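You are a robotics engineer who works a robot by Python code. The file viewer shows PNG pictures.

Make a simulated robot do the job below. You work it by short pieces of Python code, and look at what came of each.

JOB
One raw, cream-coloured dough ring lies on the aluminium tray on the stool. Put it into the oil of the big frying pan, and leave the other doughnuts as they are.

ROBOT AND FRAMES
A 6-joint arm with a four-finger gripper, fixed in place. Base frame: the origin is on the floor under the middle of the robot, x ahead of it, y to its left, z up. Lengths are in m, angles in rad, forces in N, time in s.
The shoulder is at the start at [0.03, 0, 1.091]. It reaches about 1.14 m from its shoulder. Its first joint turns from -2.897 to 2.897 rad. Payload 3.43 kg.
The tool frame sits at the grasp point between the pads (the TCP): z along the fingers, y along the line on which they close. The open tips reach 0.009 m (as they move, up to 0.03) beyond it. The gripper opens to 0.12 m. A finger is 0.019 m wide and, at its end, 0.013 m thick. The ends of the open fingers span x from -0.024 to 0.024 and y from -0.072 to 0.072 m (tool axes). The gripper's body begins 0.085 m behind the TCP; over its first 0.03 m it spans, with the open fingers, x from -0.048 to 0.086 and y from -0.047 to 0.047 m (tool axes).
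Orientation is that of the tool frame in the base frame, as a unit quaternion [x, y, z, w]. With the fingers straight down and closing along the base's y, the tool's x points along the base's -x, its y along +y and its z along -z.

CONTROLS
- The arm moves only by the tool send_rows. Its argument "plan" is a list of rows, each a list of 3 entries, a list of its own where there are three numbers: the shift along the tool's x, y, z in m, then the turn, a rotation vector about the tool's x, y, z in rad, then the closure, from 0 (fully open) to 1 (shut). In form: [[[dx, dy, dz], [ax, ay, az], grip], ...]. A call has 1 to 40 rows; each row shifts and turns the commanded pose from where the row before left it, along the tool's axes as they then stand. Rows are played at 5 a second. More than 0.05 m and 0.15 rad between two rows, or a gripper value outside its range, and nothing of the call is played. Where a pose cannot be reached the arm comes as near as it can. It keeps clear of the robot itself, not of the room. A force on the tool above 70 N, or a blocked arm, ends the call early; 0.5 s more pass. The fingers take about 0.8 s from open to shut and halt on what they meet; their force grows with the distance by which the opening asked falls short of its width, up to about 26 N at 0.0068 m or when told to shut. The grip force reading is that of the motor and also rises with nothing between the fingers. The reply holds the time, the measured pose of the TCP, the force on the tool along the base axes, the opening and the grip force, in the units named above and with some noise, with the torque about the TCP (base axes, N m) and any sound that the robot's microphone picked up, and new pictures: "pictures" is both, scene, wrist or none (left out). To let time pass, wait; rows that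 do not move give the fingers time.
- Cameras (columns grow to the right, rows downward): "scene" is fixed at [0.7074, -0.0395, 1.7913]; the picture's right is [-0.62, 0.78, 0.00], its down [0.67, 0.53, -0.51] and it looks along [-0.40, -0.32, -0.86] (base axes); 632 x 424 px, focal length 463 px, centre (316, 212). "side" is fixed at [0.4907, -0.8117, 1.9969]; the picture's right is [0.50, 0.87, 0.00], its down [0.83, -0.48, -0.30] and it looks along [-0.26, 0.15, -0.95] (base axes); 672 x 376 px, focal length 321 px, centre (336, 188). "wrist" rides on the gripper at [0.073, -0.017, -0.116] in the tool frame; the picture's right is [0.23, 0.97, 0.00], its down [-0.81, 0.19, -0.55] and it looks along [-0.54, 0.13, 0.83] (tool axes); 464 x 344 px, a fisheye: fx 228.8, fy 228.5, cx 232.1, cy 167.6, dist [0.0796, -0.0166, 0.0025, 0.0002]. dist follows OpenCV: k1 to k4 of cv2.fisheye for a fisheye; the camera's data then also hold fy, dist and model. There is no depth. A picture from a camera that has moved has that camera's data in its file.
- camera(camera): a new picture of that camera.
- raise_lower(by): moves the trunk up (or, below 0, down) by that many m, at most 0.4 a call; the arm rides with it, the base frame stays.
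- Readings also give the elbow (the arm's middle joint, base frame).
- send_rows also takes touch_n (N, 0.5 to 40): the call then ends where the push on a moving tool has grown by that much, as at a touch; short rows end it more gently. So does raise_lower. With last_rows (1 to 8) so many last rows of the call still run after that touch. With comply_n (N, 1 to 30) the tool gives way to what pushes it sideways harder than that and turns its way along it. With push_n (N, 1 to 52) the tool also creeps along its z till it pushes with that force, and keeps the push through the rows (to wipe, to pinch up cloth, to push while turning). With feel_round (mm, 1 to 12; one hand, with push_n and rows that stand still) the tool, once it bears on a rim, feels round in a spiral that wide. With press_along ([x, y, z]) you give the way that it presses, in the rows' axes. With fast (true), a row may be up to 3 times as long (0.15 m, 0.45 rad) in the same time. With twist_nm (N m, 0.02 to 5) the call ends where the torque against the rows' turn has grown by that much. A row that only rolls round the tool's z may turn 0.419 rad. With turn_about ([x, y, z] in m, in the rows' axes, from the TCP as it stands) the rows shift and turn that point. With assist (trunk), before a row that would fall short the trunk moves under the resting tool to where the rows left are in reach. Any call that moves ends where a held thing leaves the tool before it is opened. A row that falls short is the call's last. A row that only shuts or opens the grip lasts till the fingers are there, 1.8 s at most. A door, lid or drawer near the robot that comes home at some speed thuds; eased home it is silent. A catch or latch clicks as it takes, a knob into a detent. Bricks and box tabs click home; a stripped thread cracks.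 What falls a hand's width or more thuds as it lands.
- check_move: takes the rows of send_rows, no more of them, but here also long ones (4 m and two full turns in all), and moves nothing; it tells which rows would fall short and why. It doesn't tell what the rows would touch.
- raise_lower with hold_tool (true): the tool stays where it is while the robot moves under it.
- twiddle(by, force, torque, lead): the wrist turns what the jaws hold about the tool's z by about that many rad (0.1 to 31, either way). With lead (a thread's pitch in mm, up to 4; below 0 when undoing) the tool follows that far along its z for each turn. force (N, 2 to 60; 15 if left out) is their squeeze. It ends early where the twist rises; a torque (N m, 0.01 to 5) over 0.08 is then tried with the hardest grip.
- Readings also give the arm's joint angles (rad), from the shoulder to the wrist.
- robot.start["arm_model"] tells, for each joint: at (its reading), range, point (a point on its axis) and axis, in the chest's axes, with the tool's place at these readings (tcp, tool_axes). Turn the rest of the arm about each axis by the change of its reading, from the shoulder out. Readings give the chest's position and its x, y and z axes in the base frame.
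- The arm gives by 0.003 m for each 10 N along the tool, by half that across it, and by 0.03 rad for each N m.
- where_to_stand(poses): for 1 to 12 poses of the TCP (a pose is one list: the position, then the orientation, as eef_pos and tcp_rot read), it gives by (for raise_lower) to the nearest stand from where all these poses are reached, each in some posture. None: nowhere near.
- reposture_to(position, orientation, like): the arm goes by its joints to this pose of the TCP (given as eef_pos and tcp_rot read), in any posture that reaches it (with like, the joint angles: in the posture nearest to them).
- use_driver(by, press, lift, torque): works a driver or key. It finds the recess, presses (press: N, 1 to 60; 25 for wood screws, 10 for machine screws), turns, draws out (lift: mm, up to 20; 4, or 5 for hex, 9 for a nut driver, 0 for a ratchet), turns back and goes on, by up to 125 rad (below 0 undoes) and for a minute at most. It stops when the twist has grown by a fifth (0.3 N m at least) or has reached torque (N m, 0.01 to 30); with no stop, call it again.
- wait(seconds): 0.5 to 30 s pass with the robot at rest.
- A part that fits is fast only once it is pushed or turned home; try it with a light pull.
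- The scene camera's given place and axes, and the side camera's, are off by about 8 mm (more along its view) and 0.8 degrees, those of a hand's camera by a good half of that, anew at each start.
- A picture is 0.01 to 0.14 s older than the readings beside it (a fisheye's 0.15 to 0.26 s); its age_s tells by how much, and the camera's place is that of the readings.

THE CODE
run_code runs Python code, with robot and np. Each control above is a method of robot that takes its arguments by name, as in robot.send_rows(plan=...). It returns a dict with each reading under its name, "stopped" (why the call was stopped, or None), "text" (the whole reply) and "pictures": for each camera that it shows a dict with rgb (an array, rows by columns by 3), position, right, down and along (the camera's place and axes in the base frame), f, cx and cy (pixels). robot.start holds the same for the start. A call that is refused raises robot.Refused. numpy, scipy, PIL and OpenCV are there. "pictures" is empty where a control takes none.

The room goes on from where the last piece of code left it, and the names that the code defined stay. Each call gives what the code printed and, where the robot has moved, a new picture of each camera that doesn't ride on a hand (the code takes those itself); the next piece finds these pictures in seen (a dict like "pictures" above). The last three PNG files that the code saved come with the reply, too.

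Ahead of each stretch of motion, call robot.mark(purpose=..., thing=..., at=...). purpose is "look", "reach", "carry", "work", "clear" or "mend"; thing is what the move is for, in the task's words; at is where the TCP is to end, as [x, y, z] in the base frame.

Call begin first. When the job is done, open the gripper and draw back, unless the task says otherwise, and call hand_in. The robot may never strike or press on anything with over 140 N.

Request:
begin()

```text
The code runs in /workdir/runs/start0.
t: 0.0
eef_pos: [-0.2611, -0.3928, 1.0007]
tcp_rot: [0.0, 1.0, 0.001, 0.0]
contact_force: [0.4, -0.4, -0.3]
moment: [0.02, 0.0, 0.01]
gripper_width: 0.1197
finger_force: 0.0
joint angles: [2.21, 0.237, 0.0, 2.286, 0.0, 1.571, -2.208]
elbow: [-0.0271, -0.0781, 1.4957]
trunk travel left (down, up): [-0.078, 0.462]
chest position: [-0.0003, -0.002, 1.0902]
chest axes: [[1.0, -0.0004, 0.0009], [0.0004, 1.0, 0.0011], [-0.0009, -0.0011, 1.0]]
at 0 s; pictures: scene, side
```

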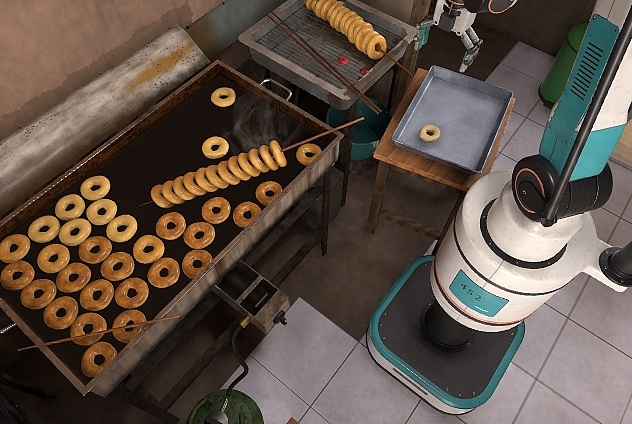

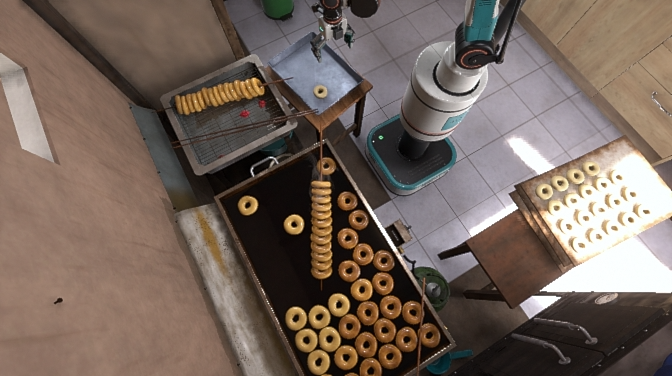

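```python
import numpy as np, cv2
from PIL import Image
print(robot.start.keys())
print(robot.start['arm_model'])
P=robot.start['pictures']
for k,v in P.items():
    print(k,{a:b for a,b in v.items() if a!='rgb'})
w=robot.camera(camera='wrist')
print(w['text'])
W=w['pictures']['wrist']
print({a:b for a,b in W.items() if a!='rgb'})
def save(img,name,box=None,s=3):
    im=Image.fromarray(np.asarray(img).astype(np.uint8))
    if box: im=im.crop(box)
    im=im.resize((int(im.width*s),int(im.height*s)),Image.BICUBIC); im.save(name)
save(P['scene']['rgb'],'a.png',s=2.5)
save(P['side']['rgb'],'b.png',(130,0,500,376),s=3)
save(W['rgb'],'c.png',s=2.5)
```

```text
dict_keys(['stopped', 'text', 't', 'eef_pos', 'tcp_rot', 'contact_force', 'moment', 'gripper_width', 'finger_force', 'joint angles', 'elbow', 'trunk travel left (down, up)', 'chest position', 'chest axes', 'pictures', 'arm_model'])
{'at': [2.20889, 0.23789, 0.0, 2.28568, 0.0, 1.5708, -2.20854], 'range': [[-2.86234, 2.86234], [-0.90757, 1.46608], [0.0, 0.0], [0.48869, 2.9147], [-2.86234, 2.86234], [-2.00713, 2.00713], [-3.00197, 3.00197]], 'point': [[0.0308, 0.001, -0.1743], [0.0309, 0.0011, 0.0007], [0.0135, -0.0223, 0.122], [-0.0271, -0.0772, 0.4051], [-0.2001, -0.3103, 0.1538], [-0.2596, -0.3907, 0.1539], [-0.2597, -0.3907, 0.0889]], 'axis': [[-0.0009, -0.0011, -1.0], [0.0, 0.0, 0.0], [0.0, 0.0, 0.0], [0.0, 0.0, 0.0], [-0.5957, -0.8032, 0.0013], [0.8032, -0.5957, -0.0001], [-0.0009, -0.001, -1.0]], 'slides': [False, False, False, False, False, False, False], 'tcp': [-0.2599, -0.3909, -0.0891], 'tool_axes': [[-1.0, 0.0004, 0.0009], [0.0004, 1.0, -0.001], [-0.0009, -0.001, -1.0]]}
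scene {'position': array([ 0.7074, -0.0395,  1.7913]), 'right': array([-0.6212,  0.7836,  0.    ]), 'down': array([ 0.6732,  0.5337, -0.5118]), 'along': array([-0.4011, -0.318 , -0.8591]), 'f': 463.0, 'cx': 316.0, 'cy': 212.0, 'age_s': 0.071}
wrist {'position': array([-0.3357, -0.4106,  1.1161]), 'right': array([-0.2291,  0.9734,  0.0017]), 'down': array([0.8114, 0.1901, 0.5528]), 'along': array([ 0.5378,  0.128 , -0.8334]), 'f': 228.8, 'cx': 232.1, 'cy': 167.6, 'fy': 228.5, 'dist': array([ 0.0796, -0.0166,  0.0025,  0.0002]), 'model': 'fisheye', 'age_s': 0.204}
side {'position': array([ 0.4907, -0.8117,  1.9969]), 'right': array([0.4995, 0.8663, 0.    ]), 'down': array([ 0.8253, -0.4758, -0.3042]), 'along': array([-0.2636,  0.1519, -0.9526]), 'f': 321.2, 'cx': 336.0, 'cy': 188.0, 'age_s': 0.084}
taken
{'position': array([-0.3357, -0.4106,  1.1161]), 'right': array([-0.2291,  0.9734,  0.0017]), 'down': array([0.8114, 0.1901, 0.5528]), 'along': array([ 0.5378,  0.128 , -0.8334]), 'f': 228.8, 'cx': 232.1, 'cy': 167.6, 'fy': 228.5, 'dist': array([ 0.0796, -0.0166,  0.0025,  0.0002]), 'model': 'fisheye', 'age_s': 0.204}
at 0 s; pictures: a.png, b.png, c.png
```

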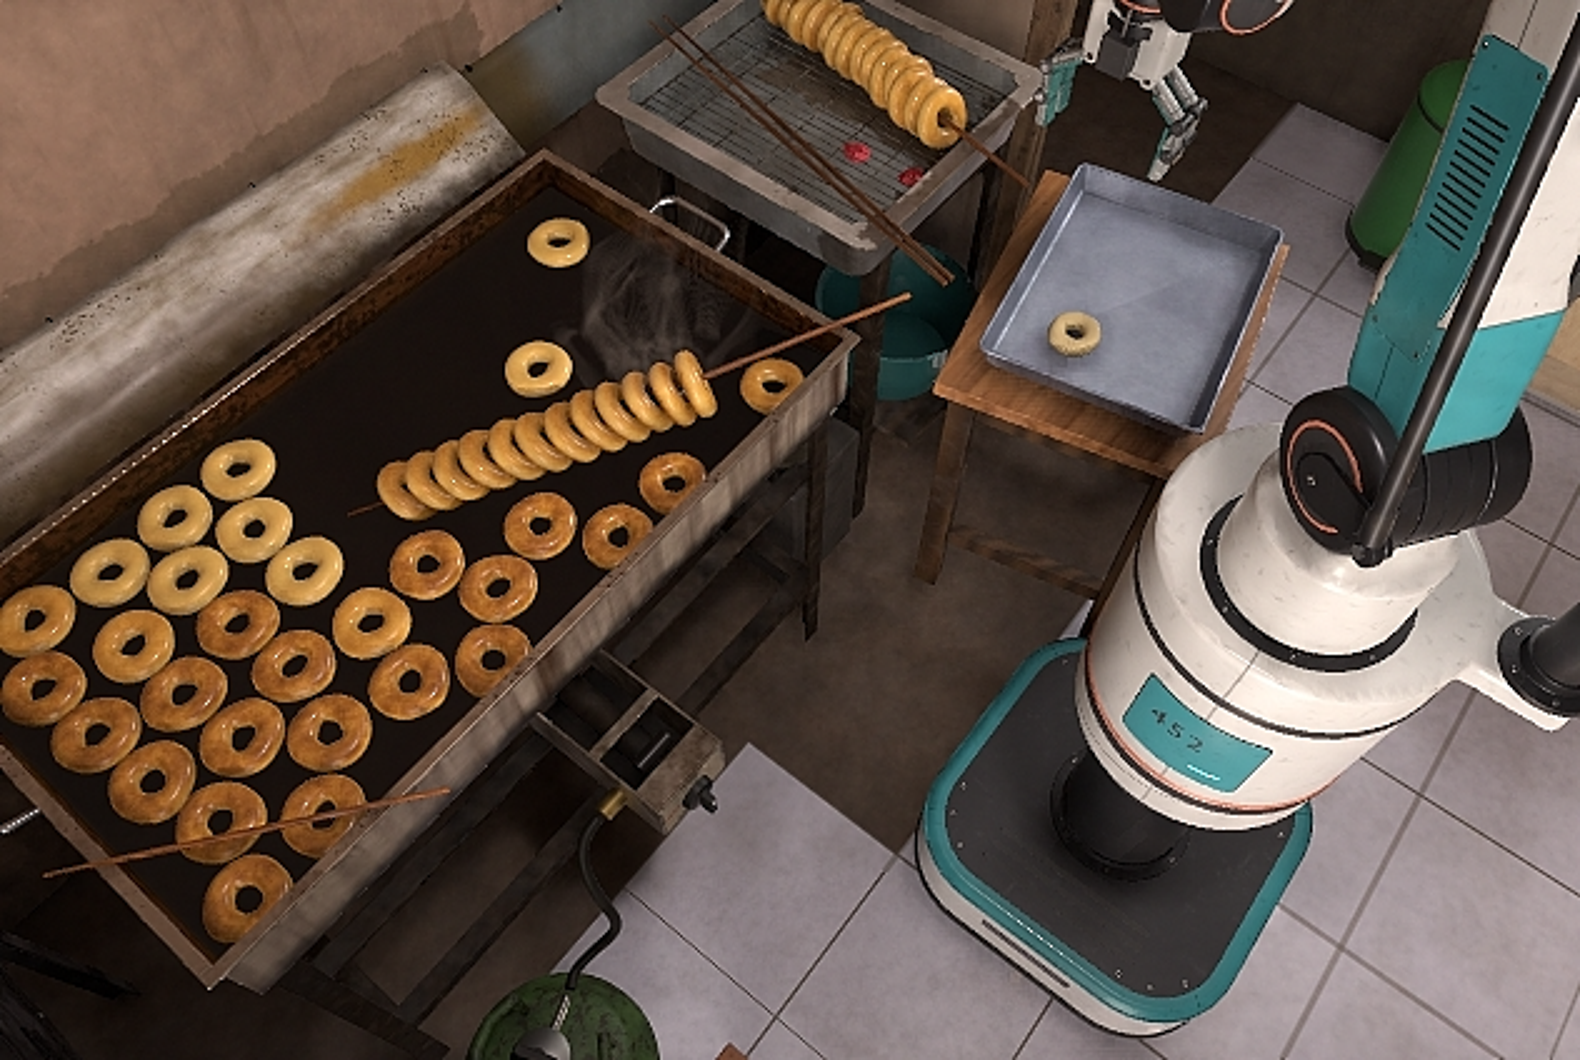

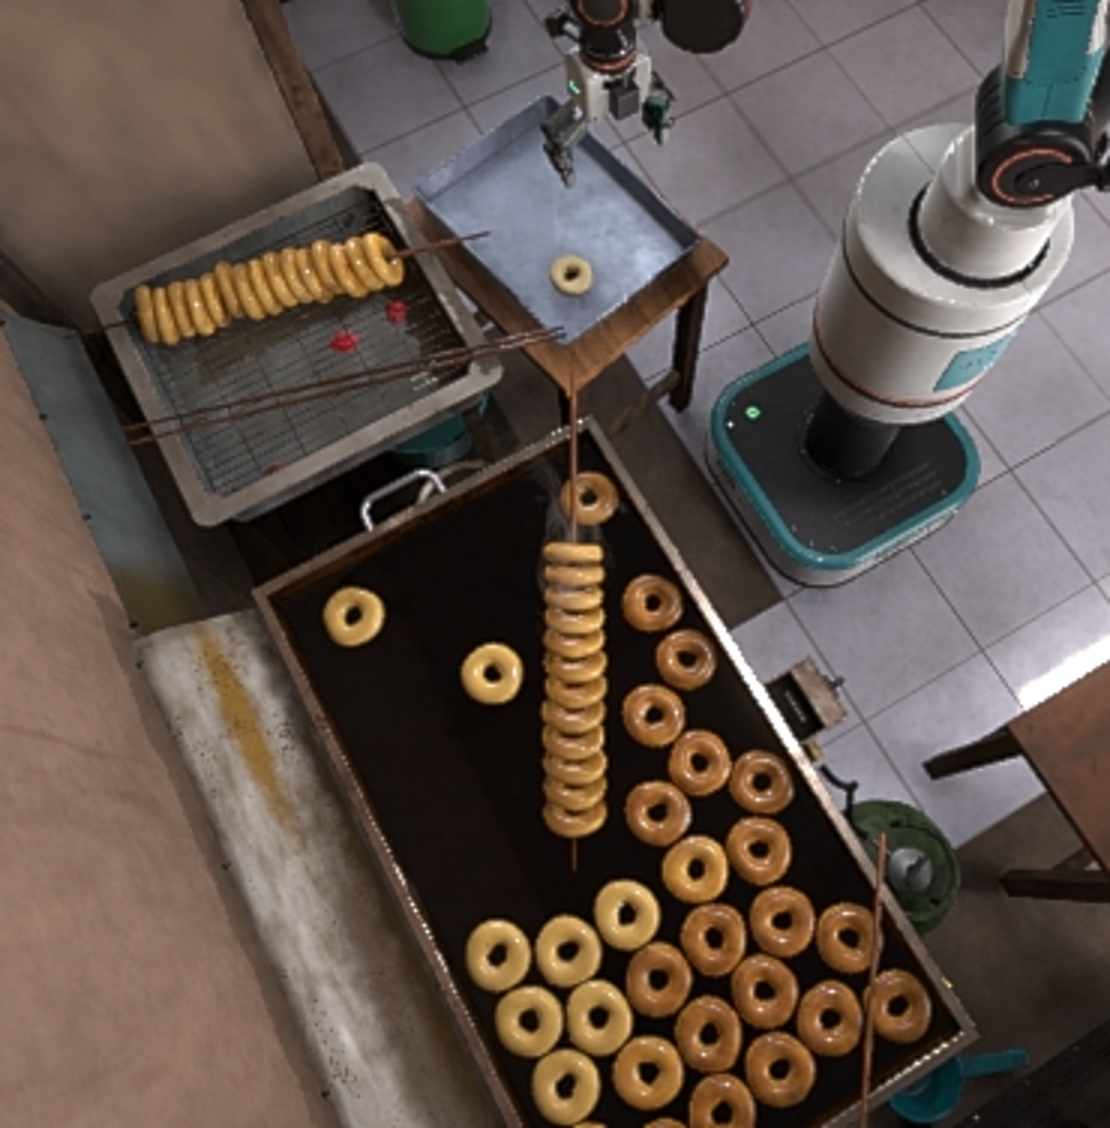

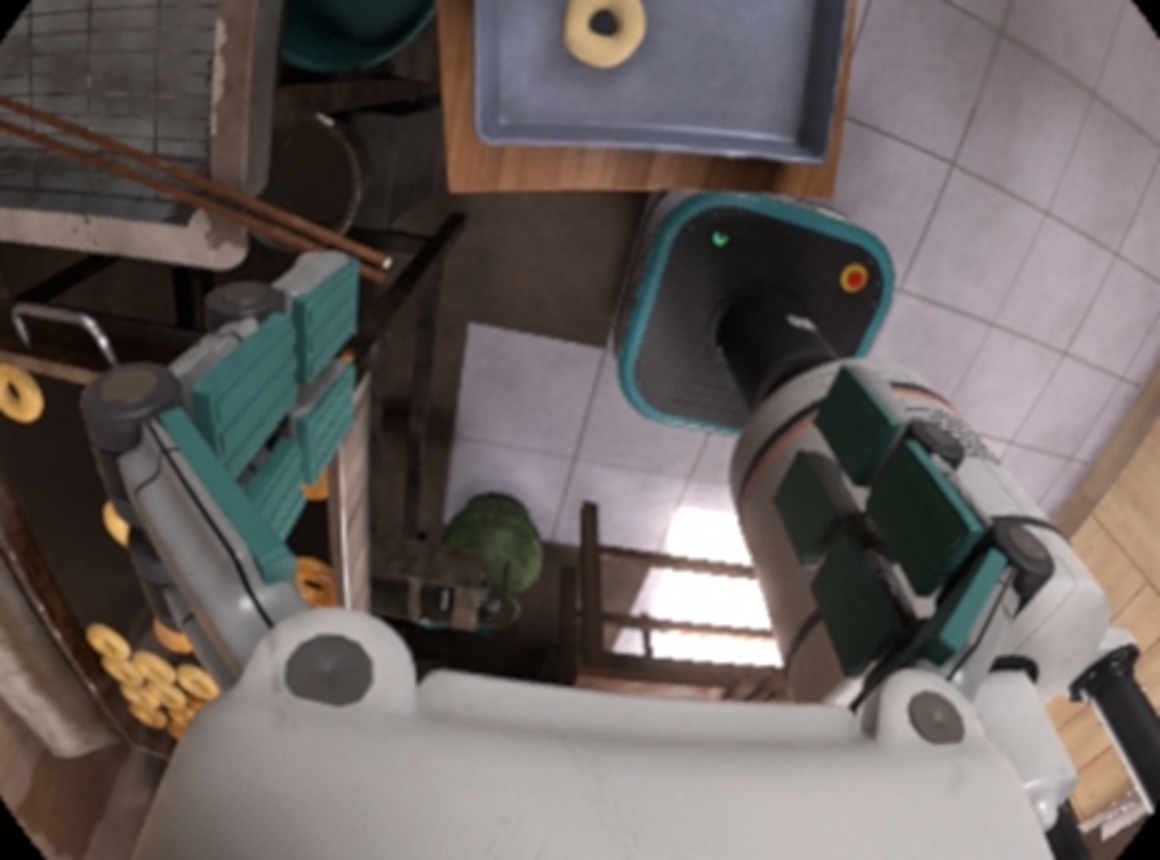

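```python
def ray(c,u,v):
    if c.get('model')=='fisheye':
        K=np.array([[c['f'],0,c['cx']],[0,c['fy'],c['cy']],[0,0,1.]])
        x,y=cv2.fisheye.undistortPoints(np.array([[[u,v]]],float),K,np.array(c['dist'],float))[0,0]
    else:
        x=(u-c['cx'])/c['f'];y=(v-c['cy'])/c['f']
    d=x*np.array(c['right'])+y*np.array(c['down'])+np.array(c['along'])
    return np.array(c['position']),d/np.linalg.norm(d)
def proj(c,p):
    d=np.array(p)-c['position']
    q=np.array([d@c['right'],d@c['down'],d@c['along']])
    if c.get('model')=='fisheye':
        r=np.hypot(q[0],q[1]);th=np.arctan2(r,q[2]);k=c['dist']
        td=th*(1+k[0]*th**2+k[1]*th**4+k[2]*th**6+k[3]*th**8)
        return np.array([c['cx']+c['f']*td*q[0]/r,c['cy']+c['fy']*td*q[1]/r])
    return np.array([c['cx']+c['f']*q[0]/q[2],c['cy']+c['f']*q[1]/q[2]])
def tri(*obs):
    A=np.zeros((3,3));b=np.zeros(3);R=[]
    for c,u,v in obs:
        o,d=ray(c,u,v);M=np.eye(3)-np.outer(d,d);A+=M;b+=M@o;R.append((o,M))
    p=np.linalg.solve(A,b)
    return p.round(4),[round(float(np.linalg.norm(M@(p-o))),4) for o,M in R]
def onz(c,u,v,z):
    o,d=ray(c,u,v);return (o+d*(z-o[2])/d[2]).round(4)
S,D=P['scene'],P['side']
sc=lambda x,y:(S,x/2.5-.5,y/2.5-.5)
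sd=lambda x,y:(D,130+x/3-.5,y/3-.5)
wr=lambda x,y:(W,x/2.5-.5,y/2.5-.5)
print('ring',tri(sc(1074,332),sd(571,274),wr(605,24)),tri(sc(1074,332),sd(571,274)))
print('d1',tri(sc(559,241),sd(353,615)))
print('d2',tri(sc(538,368),sd(492,673)))
print('d3',tri(sc(772,385),sd(590,497)))
print('d4',tri(sc(238,468),sd(628,914)))
print('d5',tri(sc(673,482),sd(653,603)))
print('pan corner near',tri(sc(858,336),sd(589,417)))
print('pan corner far',tri(sc(545,150),sd(253,592)))
print('pan corner 3',tri(sc(212,988),sd(975,1035)))
print('skewer tip',tri(sc(910,296),sd(573,368)))
print('skewer low',tri(sc(348,515),sd(574,870)))
print('chopstick tip',tri(sc(951,279),sd(563,330),wr(388,263)))
print('rack skewer tip',tri(sc(1030,186),sd(487,234)))
print('tray corners',tri(sc(982,349),sd(565,345),wr(478,140)),tri(sc(1203,433),sd(702,238),wr(825,162)),tri(sc(1084,163),sd(414,192)),tri(sc(1284,232),sd(547,96)))
print('stool corner',tri(sc(934,389),sd(570,397),wr(449,192)))
print('rack corner',tri(sc(865,260),sd(500,378),wr(240,265)))
save(S['rgb'],'a.png',(380,55,520,185),s=8)
save(D['rgb'],'b.png',(260,20,380,140),s=8)
save(W['rgb'],'c.png',(170,0,350,90),s=6)
```

```text
ring (array([-0.3921, -0.3952,  0.5489]), [0.0166, 0.0202, 0.0064]) (array([-0.4032, -0.3923,  0.5365]), [0.0178, 0.0178])
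d1 (array([ 0.0139, -0.9681,  0.6764]), [0.013, 0.013])
d2 (array([ 0.1854, -0.8363,  0.6787]), [0.0124, 0.0124])
d3 (array([ 0.0293, -0.5926,  0.6851]), [0.0141, 0.0141])
d4 (array([ 0.5425, -0.8274,  0.8806]), [0.0108, 0.0108])
d5 (array([ 0.2112, -0.5934,  0.6851]), [0.012, 0.012])
pan corner near (array([-0.0674, -0.5391,  0.7243]), [0.0127, 0.0127])
pan corner far (array([-0.0712, -1.069 ,  0.7152]), [0.0123, 0.0123])
pan corner 3 (array([ 0.873 , -0.5368,  0.7287]), [0.0101, 0.0101])
skewer tip (array([-0.1457, -0.5221,  0.7359]), [0.0101, 0.0101])
skewer low (array([ 0.468 , -0.8645,  0.6642]), [0.0112, 0.0112])
chopstick tip (array([-0.1968, -0.5052,  0.7461]), [0.0151, 0.0148, 0.0076])
rack skewer tip (array([-0.4265, -0.5206,  0.7124]), [0.014, 0.014])
tray corners (array([-0.2652, -0.477 ,  0.5737]), [0.0168, 0.0173, 0.012]) (array([-0.3295, -0.1666,  0.5701]), [0.0154, 0.0191, 0.0044]) (array([-0.6889, -0.555 ,  0.5498]), [0.0136, 0.0136]) (array([-0.7589, -0.2462,  0.5433]), [0.017, 0.017])
stool corner (array([-0.2007, -0.5054,  0.5265]), [0.0161, 0.0161, 0.011])
rack corner (array([-0.174 , -0.6193,  0.7354]), [0.0231, 0.0191, 0.0121])
at 0 s; pictures: a.png, b.png, c.png
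```

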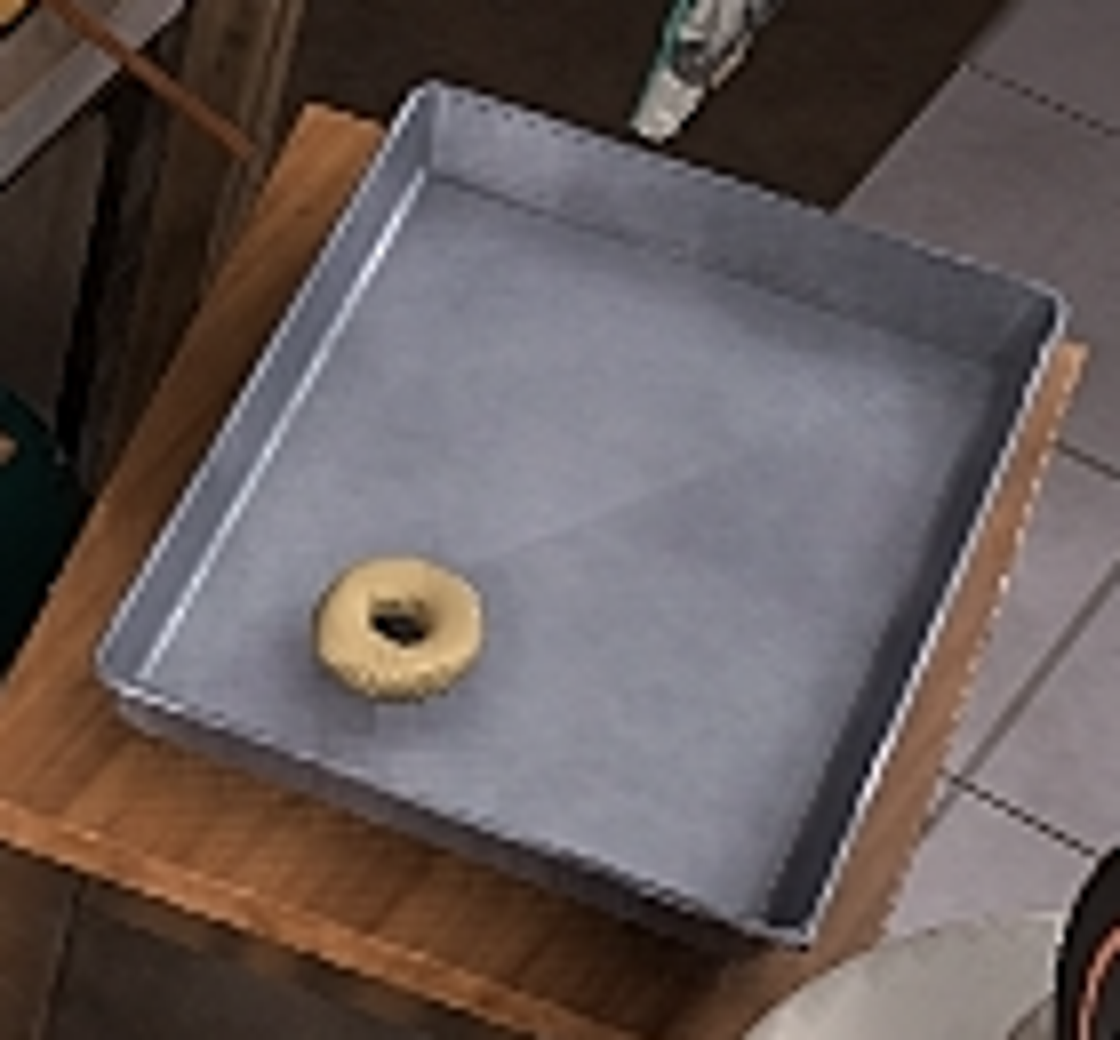

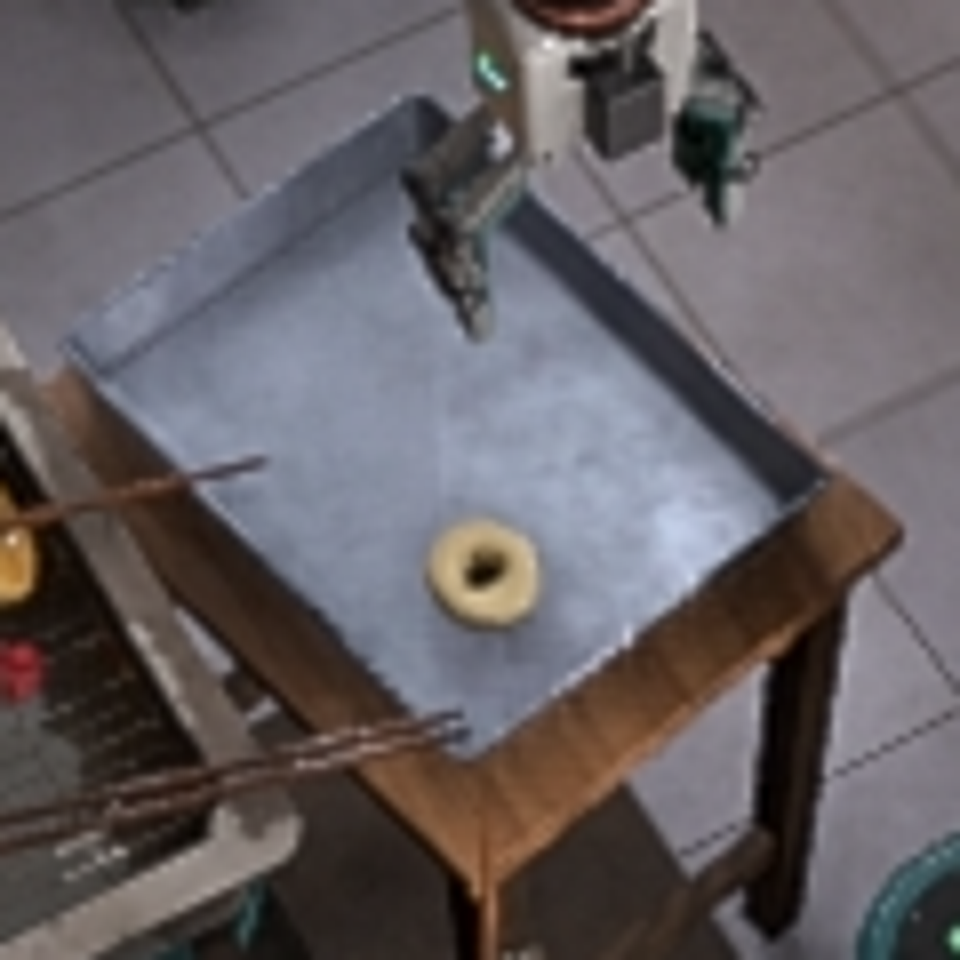

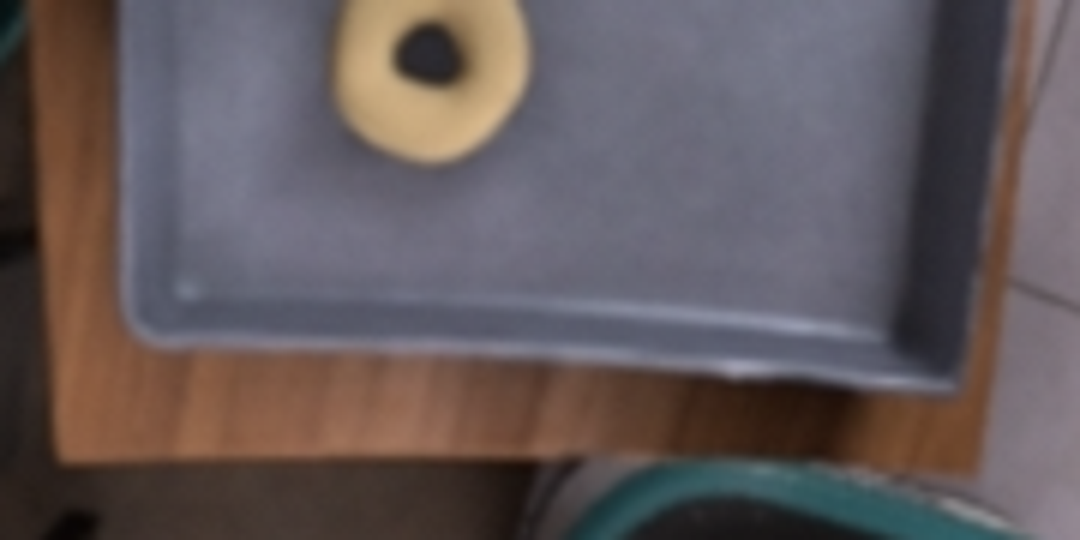

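```python
sc_d=[(559,241),(538,368),(772,385),(673,482),(238,468),(175,518),(254,529),(110,572),(188,579),(304,570),(427,564),(540,524),(499,587),(372,622),(238,623),(134,645),(35,620),(293,665),(409,681),(184,693),(43,687),(95,734),(242,736),(329,731),(151,780)]
sd_d=[(353,615),(492,673),(590,497),(653,603),(687,659),(654,715),(700,762),(762,782),(658,813),(759,850),(695,868),(628,914),(568,950),(498,955),(529,1020),(600,1018),(566,1085),(659,979),(714,939),(782,921),(765,989),(831,1017),(708,1033),(649,1072),(780,1070)]
for x,y in sc_d:
    p=onz(*sc(x,y),0.68); q=proj(D,p); q=np.array([(q[0]+.5-130)*3,(q[1]+.5)*3])
    dd=np.linalg.norm(np.array(sd_d)-q,axis=1); i=dd.argmin()
    print((x,y),p,q.round(),sd_d[i],(np.array(sd_d[i])-q).round())
save(S['rgb'],'a.png',(400,0,510,90),s=10)
save(D['rgb'],'b.png',(295,0,385,80),s=10)
tcp=np.array(robot.start['eef_pos'])
for dy in(-.066,.066):
  for dx in (-.024,.024):
    p=tcp+[dx,dy,-.009]
    print(dx,dy,(proj(S,p)+.5-[400,0])*10,(proj(D,p)+.5-[295,0])*10,(proj(W,p)+.5)*2.5)
```

```text
(559, 241) [ 0.0303 -0.9657  0.68  ] [361. 632.] (353, 615) [ -8. -17.]
(538, 368) [ 0.1988 -0.837   0.68  ] [498. 690.] (492, 673) [ -6. -17.]
(772, 385) [ 0.0418 -0.5969  0.68  ] [593. 516.] (590, 497) [ -3. -19.]
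(673, 482) [ 0.2213 -0.5979  0.68  ] [655. 620.] (653, 603) [ -2. -17.]
(238, 468) [ 0.5189 -1.0045  0.68  ] [498. 973.] (498, 955) [ -0. -18.]
(175, 518) [ 0.6057 -1.005   0.68  ] [ 531. 1039.] (529, 1020) [ -2. -19.]
(254, 529) [ 0.5597 -0.9237  0.68  ] [570. 969.] (568, 950) [ -2. -19.]
(110, 572) [ 0.6925 -1.0029  0.68  ] [ 566. 1106.] (566, 1085) [ -0. -21.]
(188, 579) [ 0.6448 -0.9288  0.68  ] [ 600. 1036.] (600, 1018) [  0. -18.]
(304, 570) [ 0.5589 -0.8385  0.68  ] [628. 933.] (628, 914) [  0. -19.]
(427, 564) [ 0.4701 -0.7385  0.68  ] [660. 830.] (658, 813) [ -2. -17.]
(540, 524) [ 0.3562 -0.6776  0.68  ] [656. 732.] (654, 715) [ -2. -17.]
(499, 587) [ 0.441  -0.6558  0.68  ] [702. 778.] (700, 762) [ -2. -16.]
(372, 622) [ 0.555  -0.7315  0.68  ] [698. 886.] (695, 868) [ -3. -18.]
(238, 623) [ 0.6446 -0.8427  0.68  ] [659. 998.] (659, 979) [ -0. -19.]
(134, 645) [ 0.7291 -0.9077  0.68  ] [ 649. 1092.] (649, 1072) [  0. -20.]
(35, 620) [ 0.7771 -1.0156  0.68  ] [ 591. 1182.] (566, 1085) [-25. -97.]
(293, 665) [ 0.6397 -0.7579  0.68  ] [715. 958.] (714, 939) [ -1. -19.]
(409, 681) [ 0.5767 -0.6493  0.68  ] [760. 868.] (759, 850) [ -1. -18.]
(184, 693) [ 0.7299 -0.8211  0.68  ] [ 710. 1053.] (708, 1033) [ -2. -20.]
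(43, 687) [ 0.8164 -0.9409  0.68  ] [ 662. 1178.] (649, 1072) [ -13. -106.]
(95, 734) [ 0.8134 -0.8546  0.68  ] [ 722. 1135.] (780, 1070) [ 58. -65.]
(242, 736) [ 0.7223 -0.7363  0.68  ] [ 764. 1010.] (765, 989) [  1. -21.]
(329, 731) [ 0.6642 -0.6715  0.68  ] [783. 939.] (782, 921) [ -1. -18.]
(151, 780) [ 0.8074 -0.7697  0.68  ] [ 779. 1091.] (780, 1070) [  1. -21.]
-0.024 -0.066 [259.36446342 290.67108675] [198.88281805 557.57689477] [330.92425615 263.10756091]
0.024 -0.066 [161.8040699  385.98823196] [260.62511691 649.38502526] [329.84197293 427.72257945]
-0.024 0.066 [705.51092618 502.48724068] [499.62526414 415.86436401] [847.11028527 375.45691329]
0.024 0.066 [611.83457981 604.78634962] [563.46660633 504.70134592] [775.10395922 509.62471972]
at 0 s; pictures: a.png, b.png
```

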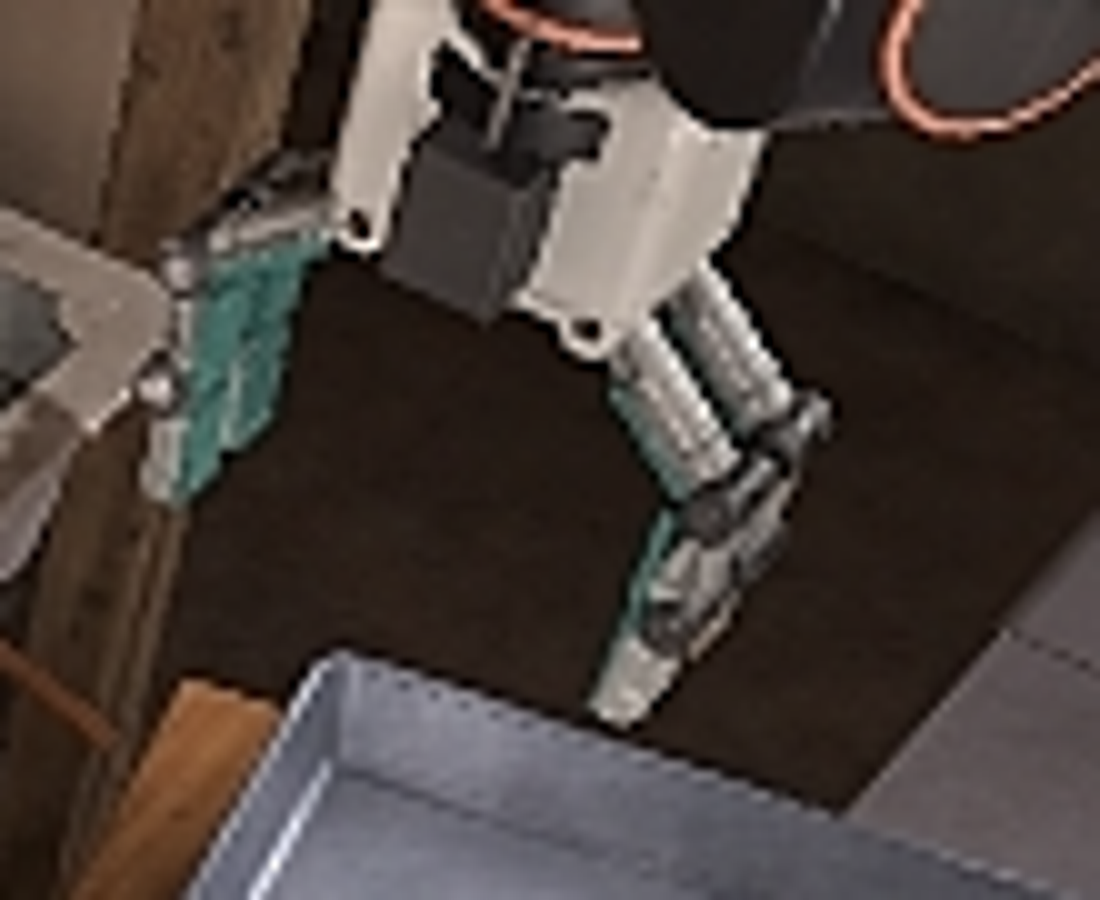

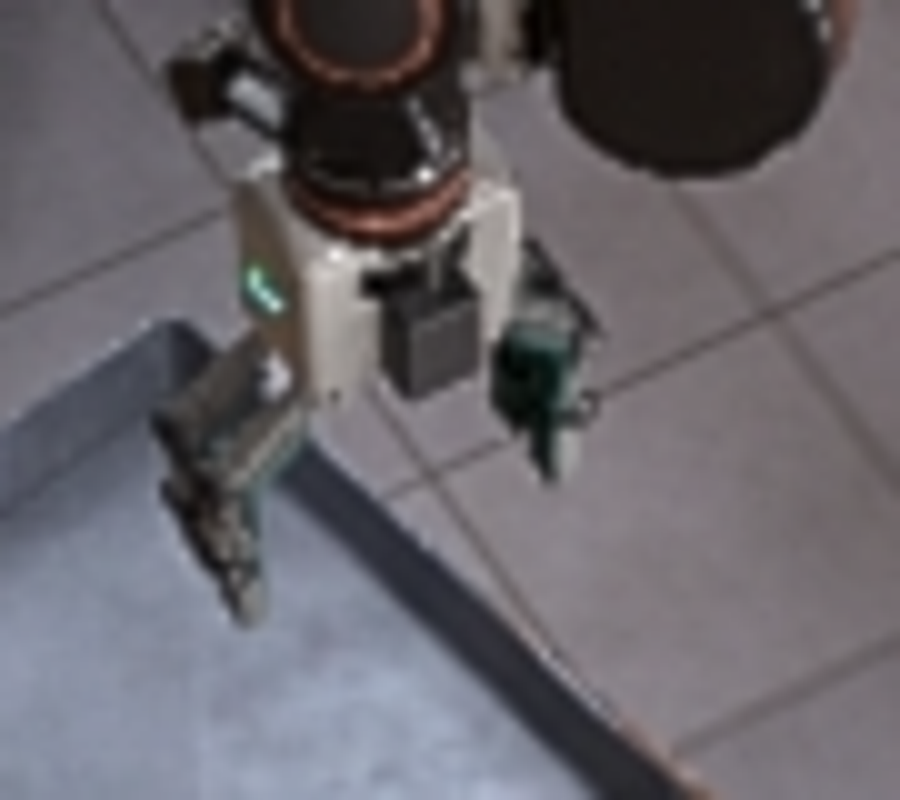

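```python
from scipy.optimize import least_squares
from scipy.spatial.transform import Rotation as Rot
def adj(c,x):
    R=Rot.from_rotvec(x[3:6]); n=dict(c); n['position']=c['position']+x[:3]
    for k in('right','down','along'): n[k]=R.apply(c[k])
    return n
def px(t): return np.array(t[1:])
pts={}
for j,(x,y) in enumerate(sc_d):
    p=onz(*sc(x,y),0.68); q=proj(D,p); q=np.array([(q[0]+.5-130)*3,(q[1]+.5)*3])
    dd=np.linalg.norm(np.array(sd_d)-q,axis=1); i=dd.argmin()
    if dd[i]<30: pts['d%d'%j]={'S':px(sc(x,y)),'D':px(sd(*sd_d[i]))}
pts['d0']['W']=px(wr(15,393))
def add(n,s=None,d=None,w=None):
    o={}
    if s:o['S']=px(sc(*s))
    if d:o['D']=px(sd(*d))
    if w:o['W']=px(wr(*w))
    pts[n]=o
s8=lambda x,y:((380+x/8)*2.5,(55+y/8)*2.5)
d8=lambda x,y:((260+x/8-130)*3,(20+y/8)*3)
w6=lambda x,y:((170+x/6)*2.5,(y/6)*2.5)
add('ring',s8(399,629),d8(484,573),w6(432,60))
add('panA',(858,336),(589,417));add('panB',(545,150),(253,592));add('panC',(212,988),(975,1035))
add('skewer',(910,296),(573,368));add('skewlow',(348,515),(574,870))
add('chop',(951,279),(563,330),(388,263));add('rackskewer',s8(250,156),d8(266,461))
add('t1',s8(100,668),d8(465,757),w6(135,338));add('t2',s8(806,943),d8(828,483),w6(958,388));add('t3',s8(428,82),d8(64,346));add('t4',s8(1064,300),d8(418,93))
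add('stool',(934,389),d8(482,897),w6(58,463))
known=[('S',tcp+[.024,-.066,-.009],(400+16.3-.5,49.8-.5)),('S',tcp+[.024,.066,-.009],(400+61.2-.5,71.8-.5)),
       ('D',tcp+[.024,-.066,-.009],(295+25.0-.5,62.4-.5)),('D',tcp+[.024,.066,-.009],(295+56.2-.5,48.0-.5))]
names=list(pts);C0={'S':S,'D':D,'W':W}
X0=np.array([tri(*[(C0[k],*v) for k,v in pts[n].items()])[0] for n in names])
def res(x):
    C={k:adj(C0[k],x[6*i:6*i+6]) for i,k in enumerate('SDW')}
    X=x[18:].reshape(-1,3);r=[]
    for i,k in enumerate('SDW'):
        f=1 if k!='W' else .55
        r+=list(x[6*i:6*i+3]/(.007*f))+list(x[6*i+3:6*i+6]/(.012*f))
    for n,p in zip(names,X):
        for k,v in pts[n].items(): r+=list((proj(C[k],p)-v)/.7)
    for k,p,v in known: r+=list((proj(C[k],p)-v)/1.0)
    z=np.array([p[2] for n,p in zip(names,X) if n[0]=='d']); r+=list((z-z.mean())/.004)
    z=np.array([p[2] for n,p in zip(names,X) if n[:3]=='pan']); r+=list((z-z.mean())/.003)
    z=np.array([p[2] for n,p in zip(names,X) if n[0]=='t']); r+=list((z-z.mean())/.003)
    return np.array(r)
sol=least_squares(res,np.r_[np.zeros(18),X0.ravel()],loss='soft_l1')
print(sol.cost,sol.x[:18].reshape(3,6).round(4))
Sx,Dx,Wx=[adj(C0[k],sol.x[6*i:6*i+6]) for i,k in enumerate('SDW')]
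X=dict(zip(names,sol.x[18:].reshape(-1,3)))
for n in names: print(n,X[n].round(3))
r=X['ring']
print('dia',170/8/463*((r-Sx['position'])@Sx['along']),112/8/321*((r-Dx['position'])@Dx['along']))
print(np.linalg.norm(onz(Wx,170+333/6,9.5,r[2])-onz(Wx,170+532/6,9.5,r[2])))
```

```text
8.37735913635623 [[-0.0032 -0.006   0.0033 -0.0048  0.0145  0.0033]
 [ 0.0036  0.0018  0.0001 -0.0014 -0.0043  0.0041]
 [ 0.0015 -0.0007 -0.0002  0.0009 -0.0031 -0.0017]]
d0 [ 0.028 -0.961  0.72 ]
d1 [ 0.193 -0.833  0.719]
d2 [ 0.039 -0.597  0.721]
d3 [ 0.216 -0.597  0.72 ]
d4 [ 0.509 -0.99   0.721]
d5 [ 0.593 -0.99   0.72 ]
d6 [ 0.547 -0.912  0.72 ]
d7 [ 0.677 -0.986  0.721]
d8 [ 0.631 -0.915  0.72 ]
d9 [ 0.547 -0.827  0.721]
d10 [ 0.46  -0.732  0.72 ]
d11 [ 0.349 -0.673  0.721]
d12 [ 0.432 -0.651  0.72 ]
d13 [ 0.542 -0.725  0.719]
d14 [ 0.63  -0.831  0.72 ]
d15 [ 0.713 -0.893  0.72 ]
d17 [ 0.625 -0.748  0.72 ]
d18 [ 0.564 -0.644  0.72 ]
d19 [ 0.713 -0.81   0.719]
d22 [ 0.705 -0.725  0.721]
d23 [ 0.649 -0.664  0.72 ]
d24 [ 0.788 -0.757  0.721]
ring [-0.382 -0.401  0.578]
panA [-0.056 -0.545  0.759]
panB [-0.055 -1.059  0.758]
panC [ 0.862 -0.539  0.757]
skewer [-0.132 -0.527  0.775]
skewlow [ 0.468 -0.86   0.7  ]
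chop [-0.196 -0.509  0.762]
rackskewer [-0.395 -0.526  0.761]
t1 [-0.262 -0.482  0.6  ]
t2 [-0.322 -0.182  0.599]
t3 [-0.659 -0.561  0.6  ]
t4 [-0.72  -0.264  0.599]
stool [-0.199 -0.51   0.55 ]
dia 0.07340533412516158 0.07165629360770737
0.07050510619806201
at 0 s; pictures: none, as the robot has not moved
```

```python
R0=Rot.from_quat([0,1,0,0])
last=robot.start
def rows_from(path,grips,p0):
    rows=[];p=np.array(p0,float)
    for q,g in zip(path,grips):
        d=R0.inv().apply(q-p); rows.append([[float(a) for a in d],[0.,0.,0.],float(g)]);p=q
    return rows
def ease(n):
    t=np.arange(1,n+1)/n; return .5-.5*np.cos(np.pi*t)
def line(p0,p1,n,g0,g1):
    p0=np.array(p0,float);p1=np.array(p1,float);s=ease(n)
    return rows_from([p0+(p1-p0)*a for a in s],g0+(g1-g0)*s,p0)
wp=[np.array(a) for a in [(-0.384,-0.401,0.68),(-0.384,-0.401,0.575),(-0.384,-0.401,0.70),(-0.30,-0.42,0.87),(-0.03,-0.70,0.88),(0.055,-0.79,0.82),(0.055,-0.79,0.74)]]
print(robot.check_move(plan=rows_from(wp,[.2]*len(wp),tcp))['text'])
print(robot.where_to_stand(poses=[list(map(float,p))+[0,1,0,0] for p in wp])['text'])
```

```text
would fall short: row 2 (row 2: joint 3 at its end (1 is at the shoulder); short by 0.046 m and 0.0 rad; another posture of the arm reaches the last pose; with assist the robot looks for a place from which the rows are in reach)
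by: None
at 0 s; pictures: scene, side
```

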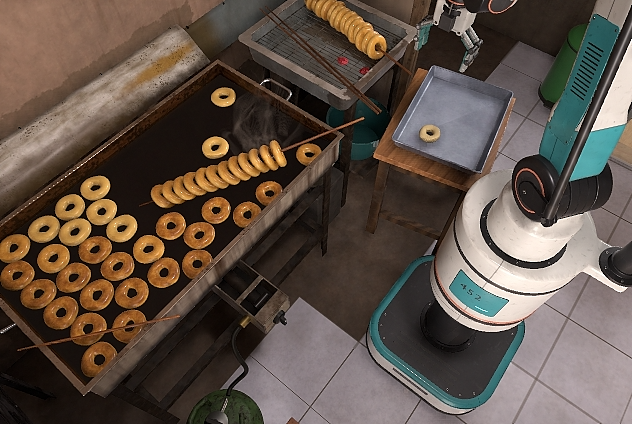

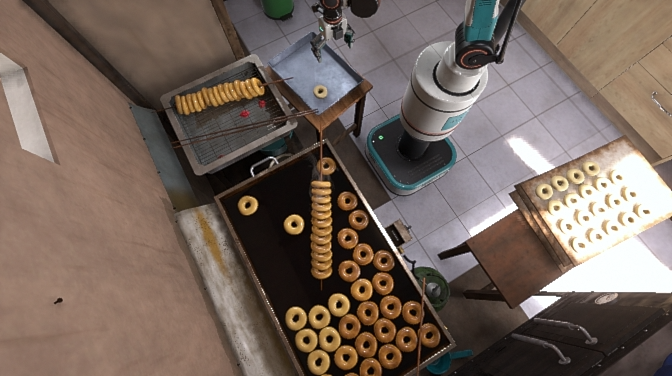

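```python
for p in wp+[np.array([-0.384,-0.401,z]) for z in (.58,.585,.59,.6)]:
    print(p,robot.where_to_stand(poses=[list(map(float,p))+[0,1,0,0]])['text'])
def ik(p,dz=0,lean=0):
    r=np.hypot(p[0]-.0305,p[1]+.001)-.1-.243*np.sin(lean); z=p[2]+.243*np.cos(lean)-(1.091+dz)
    a,b=.416,.384;d=np.hypot(r,z);ph=np.arctan2(r,z)
    return round(ph-np.arccos((a*a+d*d-b*b)/(2*a*d)),3),round(ph+np.arccos((b*b+d*d-a*a)/(2*b*d)),3)
print(ik(tcp))
for dz in(0,-.06,-.07,-.078): print(dz,[ik(p,dz) for p in wp])
for l in (.1,.2,.3):print(l,ik(wp[1],0,-l),ik(wp[1],0,l))
```

```text
[-0.384 -0.401  0.68 ] by: 0.0
[-0.384 -0.401  0.575] by: None
[-0.384 -0.401  0.7  ] by: 0.0
[-0.3  -0.42  0.87] by: 0.0
[-0.03 -0.7   0.88] by: 0.0
[ 0.055 -0.79   0.82 ] by: 0.0
[ 0.055 -0.79   0.74 ] by: 0.0
[-0.384 -0.401  0.58 ] by: None
[-0.384 -0.401  0.585] by: None
[-0.384 -0.401  0.59 ] by: None
[-0.384 -0.401  0.6  ] by: None
(np.float64(0.238), np.float64(2.285))
0 [(np.float64(1.07), np.float64(2.848)), (np.float64(1.318), np.float64(2.95)), (np.float64(1.023), np.float64(2.822)), (np.float64(0.584), np.float64(2.58)), (np.float64(0.834), np.float64(2.271)), (np.float64(1.104), np.float64(2.166)), (np.float64(1.237), np.float64(2.26))]
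-0.06 [(np.float64(0.93), np.float64(2.761)), (np.float64(1.176), np.float64(2.9)), (np.float64(0.884), np.float64(2.728)), (np.float64(0.457), np.float64(2.432)), (np.float64(0.746), np.float64(2.16)), (np.float64(1.017), np.float64(2.079)), (np.float64(1.135), np.float64(2.192))]
-0.07 [(np.float64(0.907), np.float64(2.745)), (np.float64(1.153), np.float64(2.889)), (np.float64(0.862), np.float64(2.711)), (np.float64(0.437), np.float64(2.407)), (np.float64(0.733), np.float64(2.141)), (np.float64(1.004), np.float64(2.063)), (np.float64(1.119), np.float64(2.179))]
-0.078 [(np.float64(0.889), np.float64(2.732)), (np.float64(1.134), np.float64(2.881)), (np.float64(0.843), np.float64(2.697)), (np.float64(0.422), np.float64(2.386)), (np.float64(0.722), np.float64(2.125)), (np.float64(0.994), np.float64(2.05)), (np.float64(1.107), np.float64(2.169))]
0.1 (np.float64(1.334), np.float64(2.889)) (np.float64(1.312), np.float64(3.012))
0.2 (np.float64(1.358), np.float64(2.83)) (np.float64(1.315), np.float64(3.076))
0.3 (np.float64(1.391), np.float64(2.773)) (np.float64(1.328), np.float64(3.14))
at 0 s; pictures: scene, side
```

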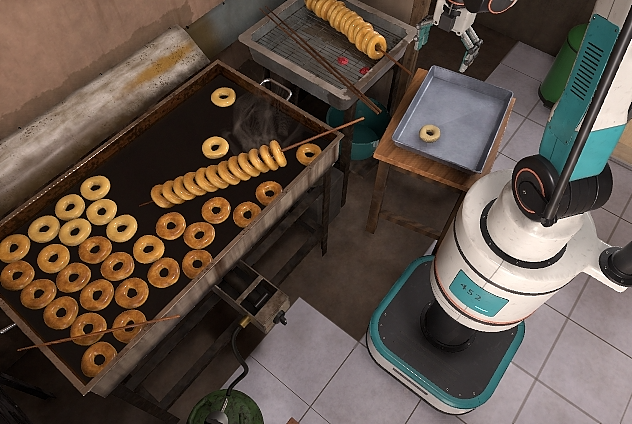

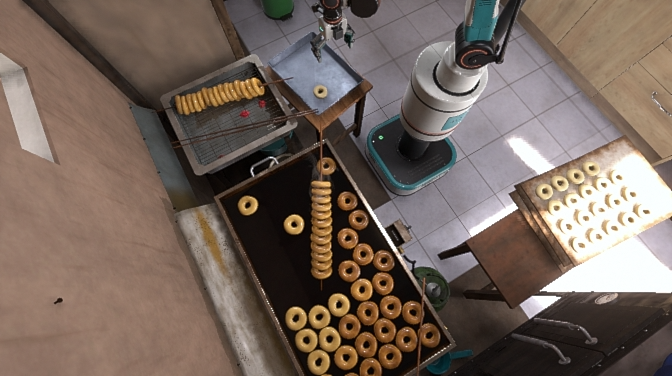

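```python
up=np.array([0,0,.075])
print(robot.check_move(plan=rows_from([p+up for p in wp],[.2]*len(wp),tcp))['text'])
print(robot.check_move(plan=rows_from([wp[0]+up,np.array([-.378,-.395,.57])+up],[.2]*2,tcp))['text'])
```

```text
every row is in reach
every row is in reach
at 0 s; pictures: scene, side
```

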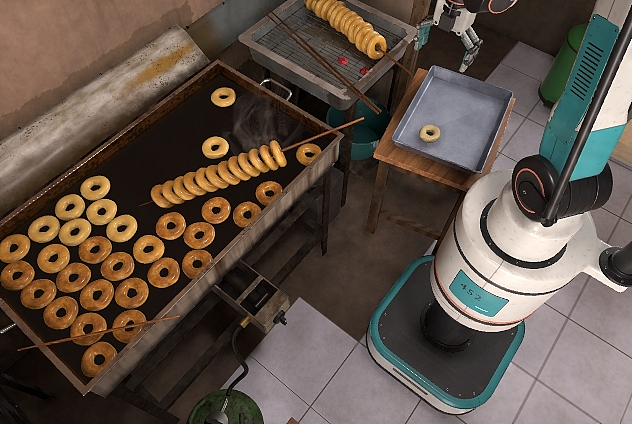

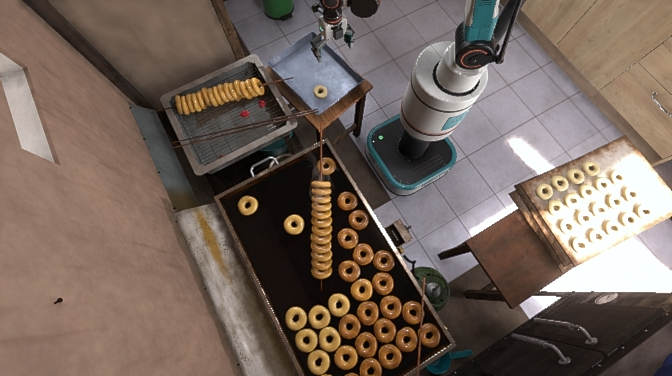

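```python
robot.mark(purpose='reach',thing='raw dough ring',at=[-0.383,-0.401,0.66])
r1=robot.raise_lower(by=-0.075); print(r1['text'])
if r1['stopped'] is None:
    W1=robot.camera(camera='wrist')['pictures']['wrist']
    p0=np.array(r1['eef_pos']);p1=np.array([-0.383,-0.401,0.66])
    s=ease(11); c=np.array([-0.383,-0.401,0.80])
    path=[(1-a)**2*p0+2*a*(1-a)*c+a*a*p1 for a in s]
    last=robot.send_rows(plan=rows_from(path,0.18*s,p0),pictures='wrist'); print(last['text'])
    W2=robot.camera(camera='wrist')['pictures']['wrist']
    save(W2['rgb'],'c.png',s=3)
    print({a:b for a,b in W2.items() if a!='rgb'})
```

```text
t: 1.5
eef_pos: [-0.2612, -0.3936, 0.9258]
tcp_rot: [0.0, 1.0, 0.001, 0.001]
contact_force: [-0.7, -1.3, 0.1]
moment: [-0.01, 0.05, -0.06]
gripper_width: 0.1197
finger_force: 0.1
joint angles: [2.208, 0.239, 0.0, 2.286, 0.0, 1.573, -2.208]
elbow: [-0.0258, -0.0766, 1.4199]
trunk travel left (down, up): [-0.003, 0.537]
chest position: [-0.0009, -0.0012, 1.0155]
chest axes: [[1.0, 0.0, 0.0008], [0.0, 1.0, 0.001], [-0.0008, -0.001, 1.0]]
t: 4.5
eef_pos: [-0.3831, -0.3988, 0.6604]
tcp_rot: [-0.001, 1.0, -0.002, 0.0]
contact_force: [0.9, 0.1, -0.1]
moment: [0.02, -0.02, -0.01]
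gripper_width: 0.1004
finger_force: 0.1
joint angles: [2.374, 0.934, 0.0, 2.775, 0.002, 1.567, -2.374]
elbow: [-0.2114, -0.2339, 1.2651]
joints allow a turn about the tool's z of: [5.236, -0.524]
trunk travel left (down, up): [-0.003, 0.537]
chest position: [-0.0023, -0.0014, 1.0152]
chest axes: [[1.0, 0.0, 0.0018], [0.0, 1.0, 0.0015], [-0.0018, -0.0015, 1.0]]
{'position': array([-0.4564, -0.4159,  0.7761]), 'right': array([-0.2297,  0.9733, -0.0039]), 'down': array([0.8104, 0.1935, 0.553 ]), 'along': array([ 0.5389,  0.1239, -0.8331]), 'f': 228.8, 'cx': 232.1, 'cy': 167.6, 'fy': 228.5, 'dist': array([ 0.0796, -0.0166,  0.0025,  0.0002]), 'model': 'fisheye', 'age_s': 0.22}
at 5 s; pictures: scene, side, c.png
```

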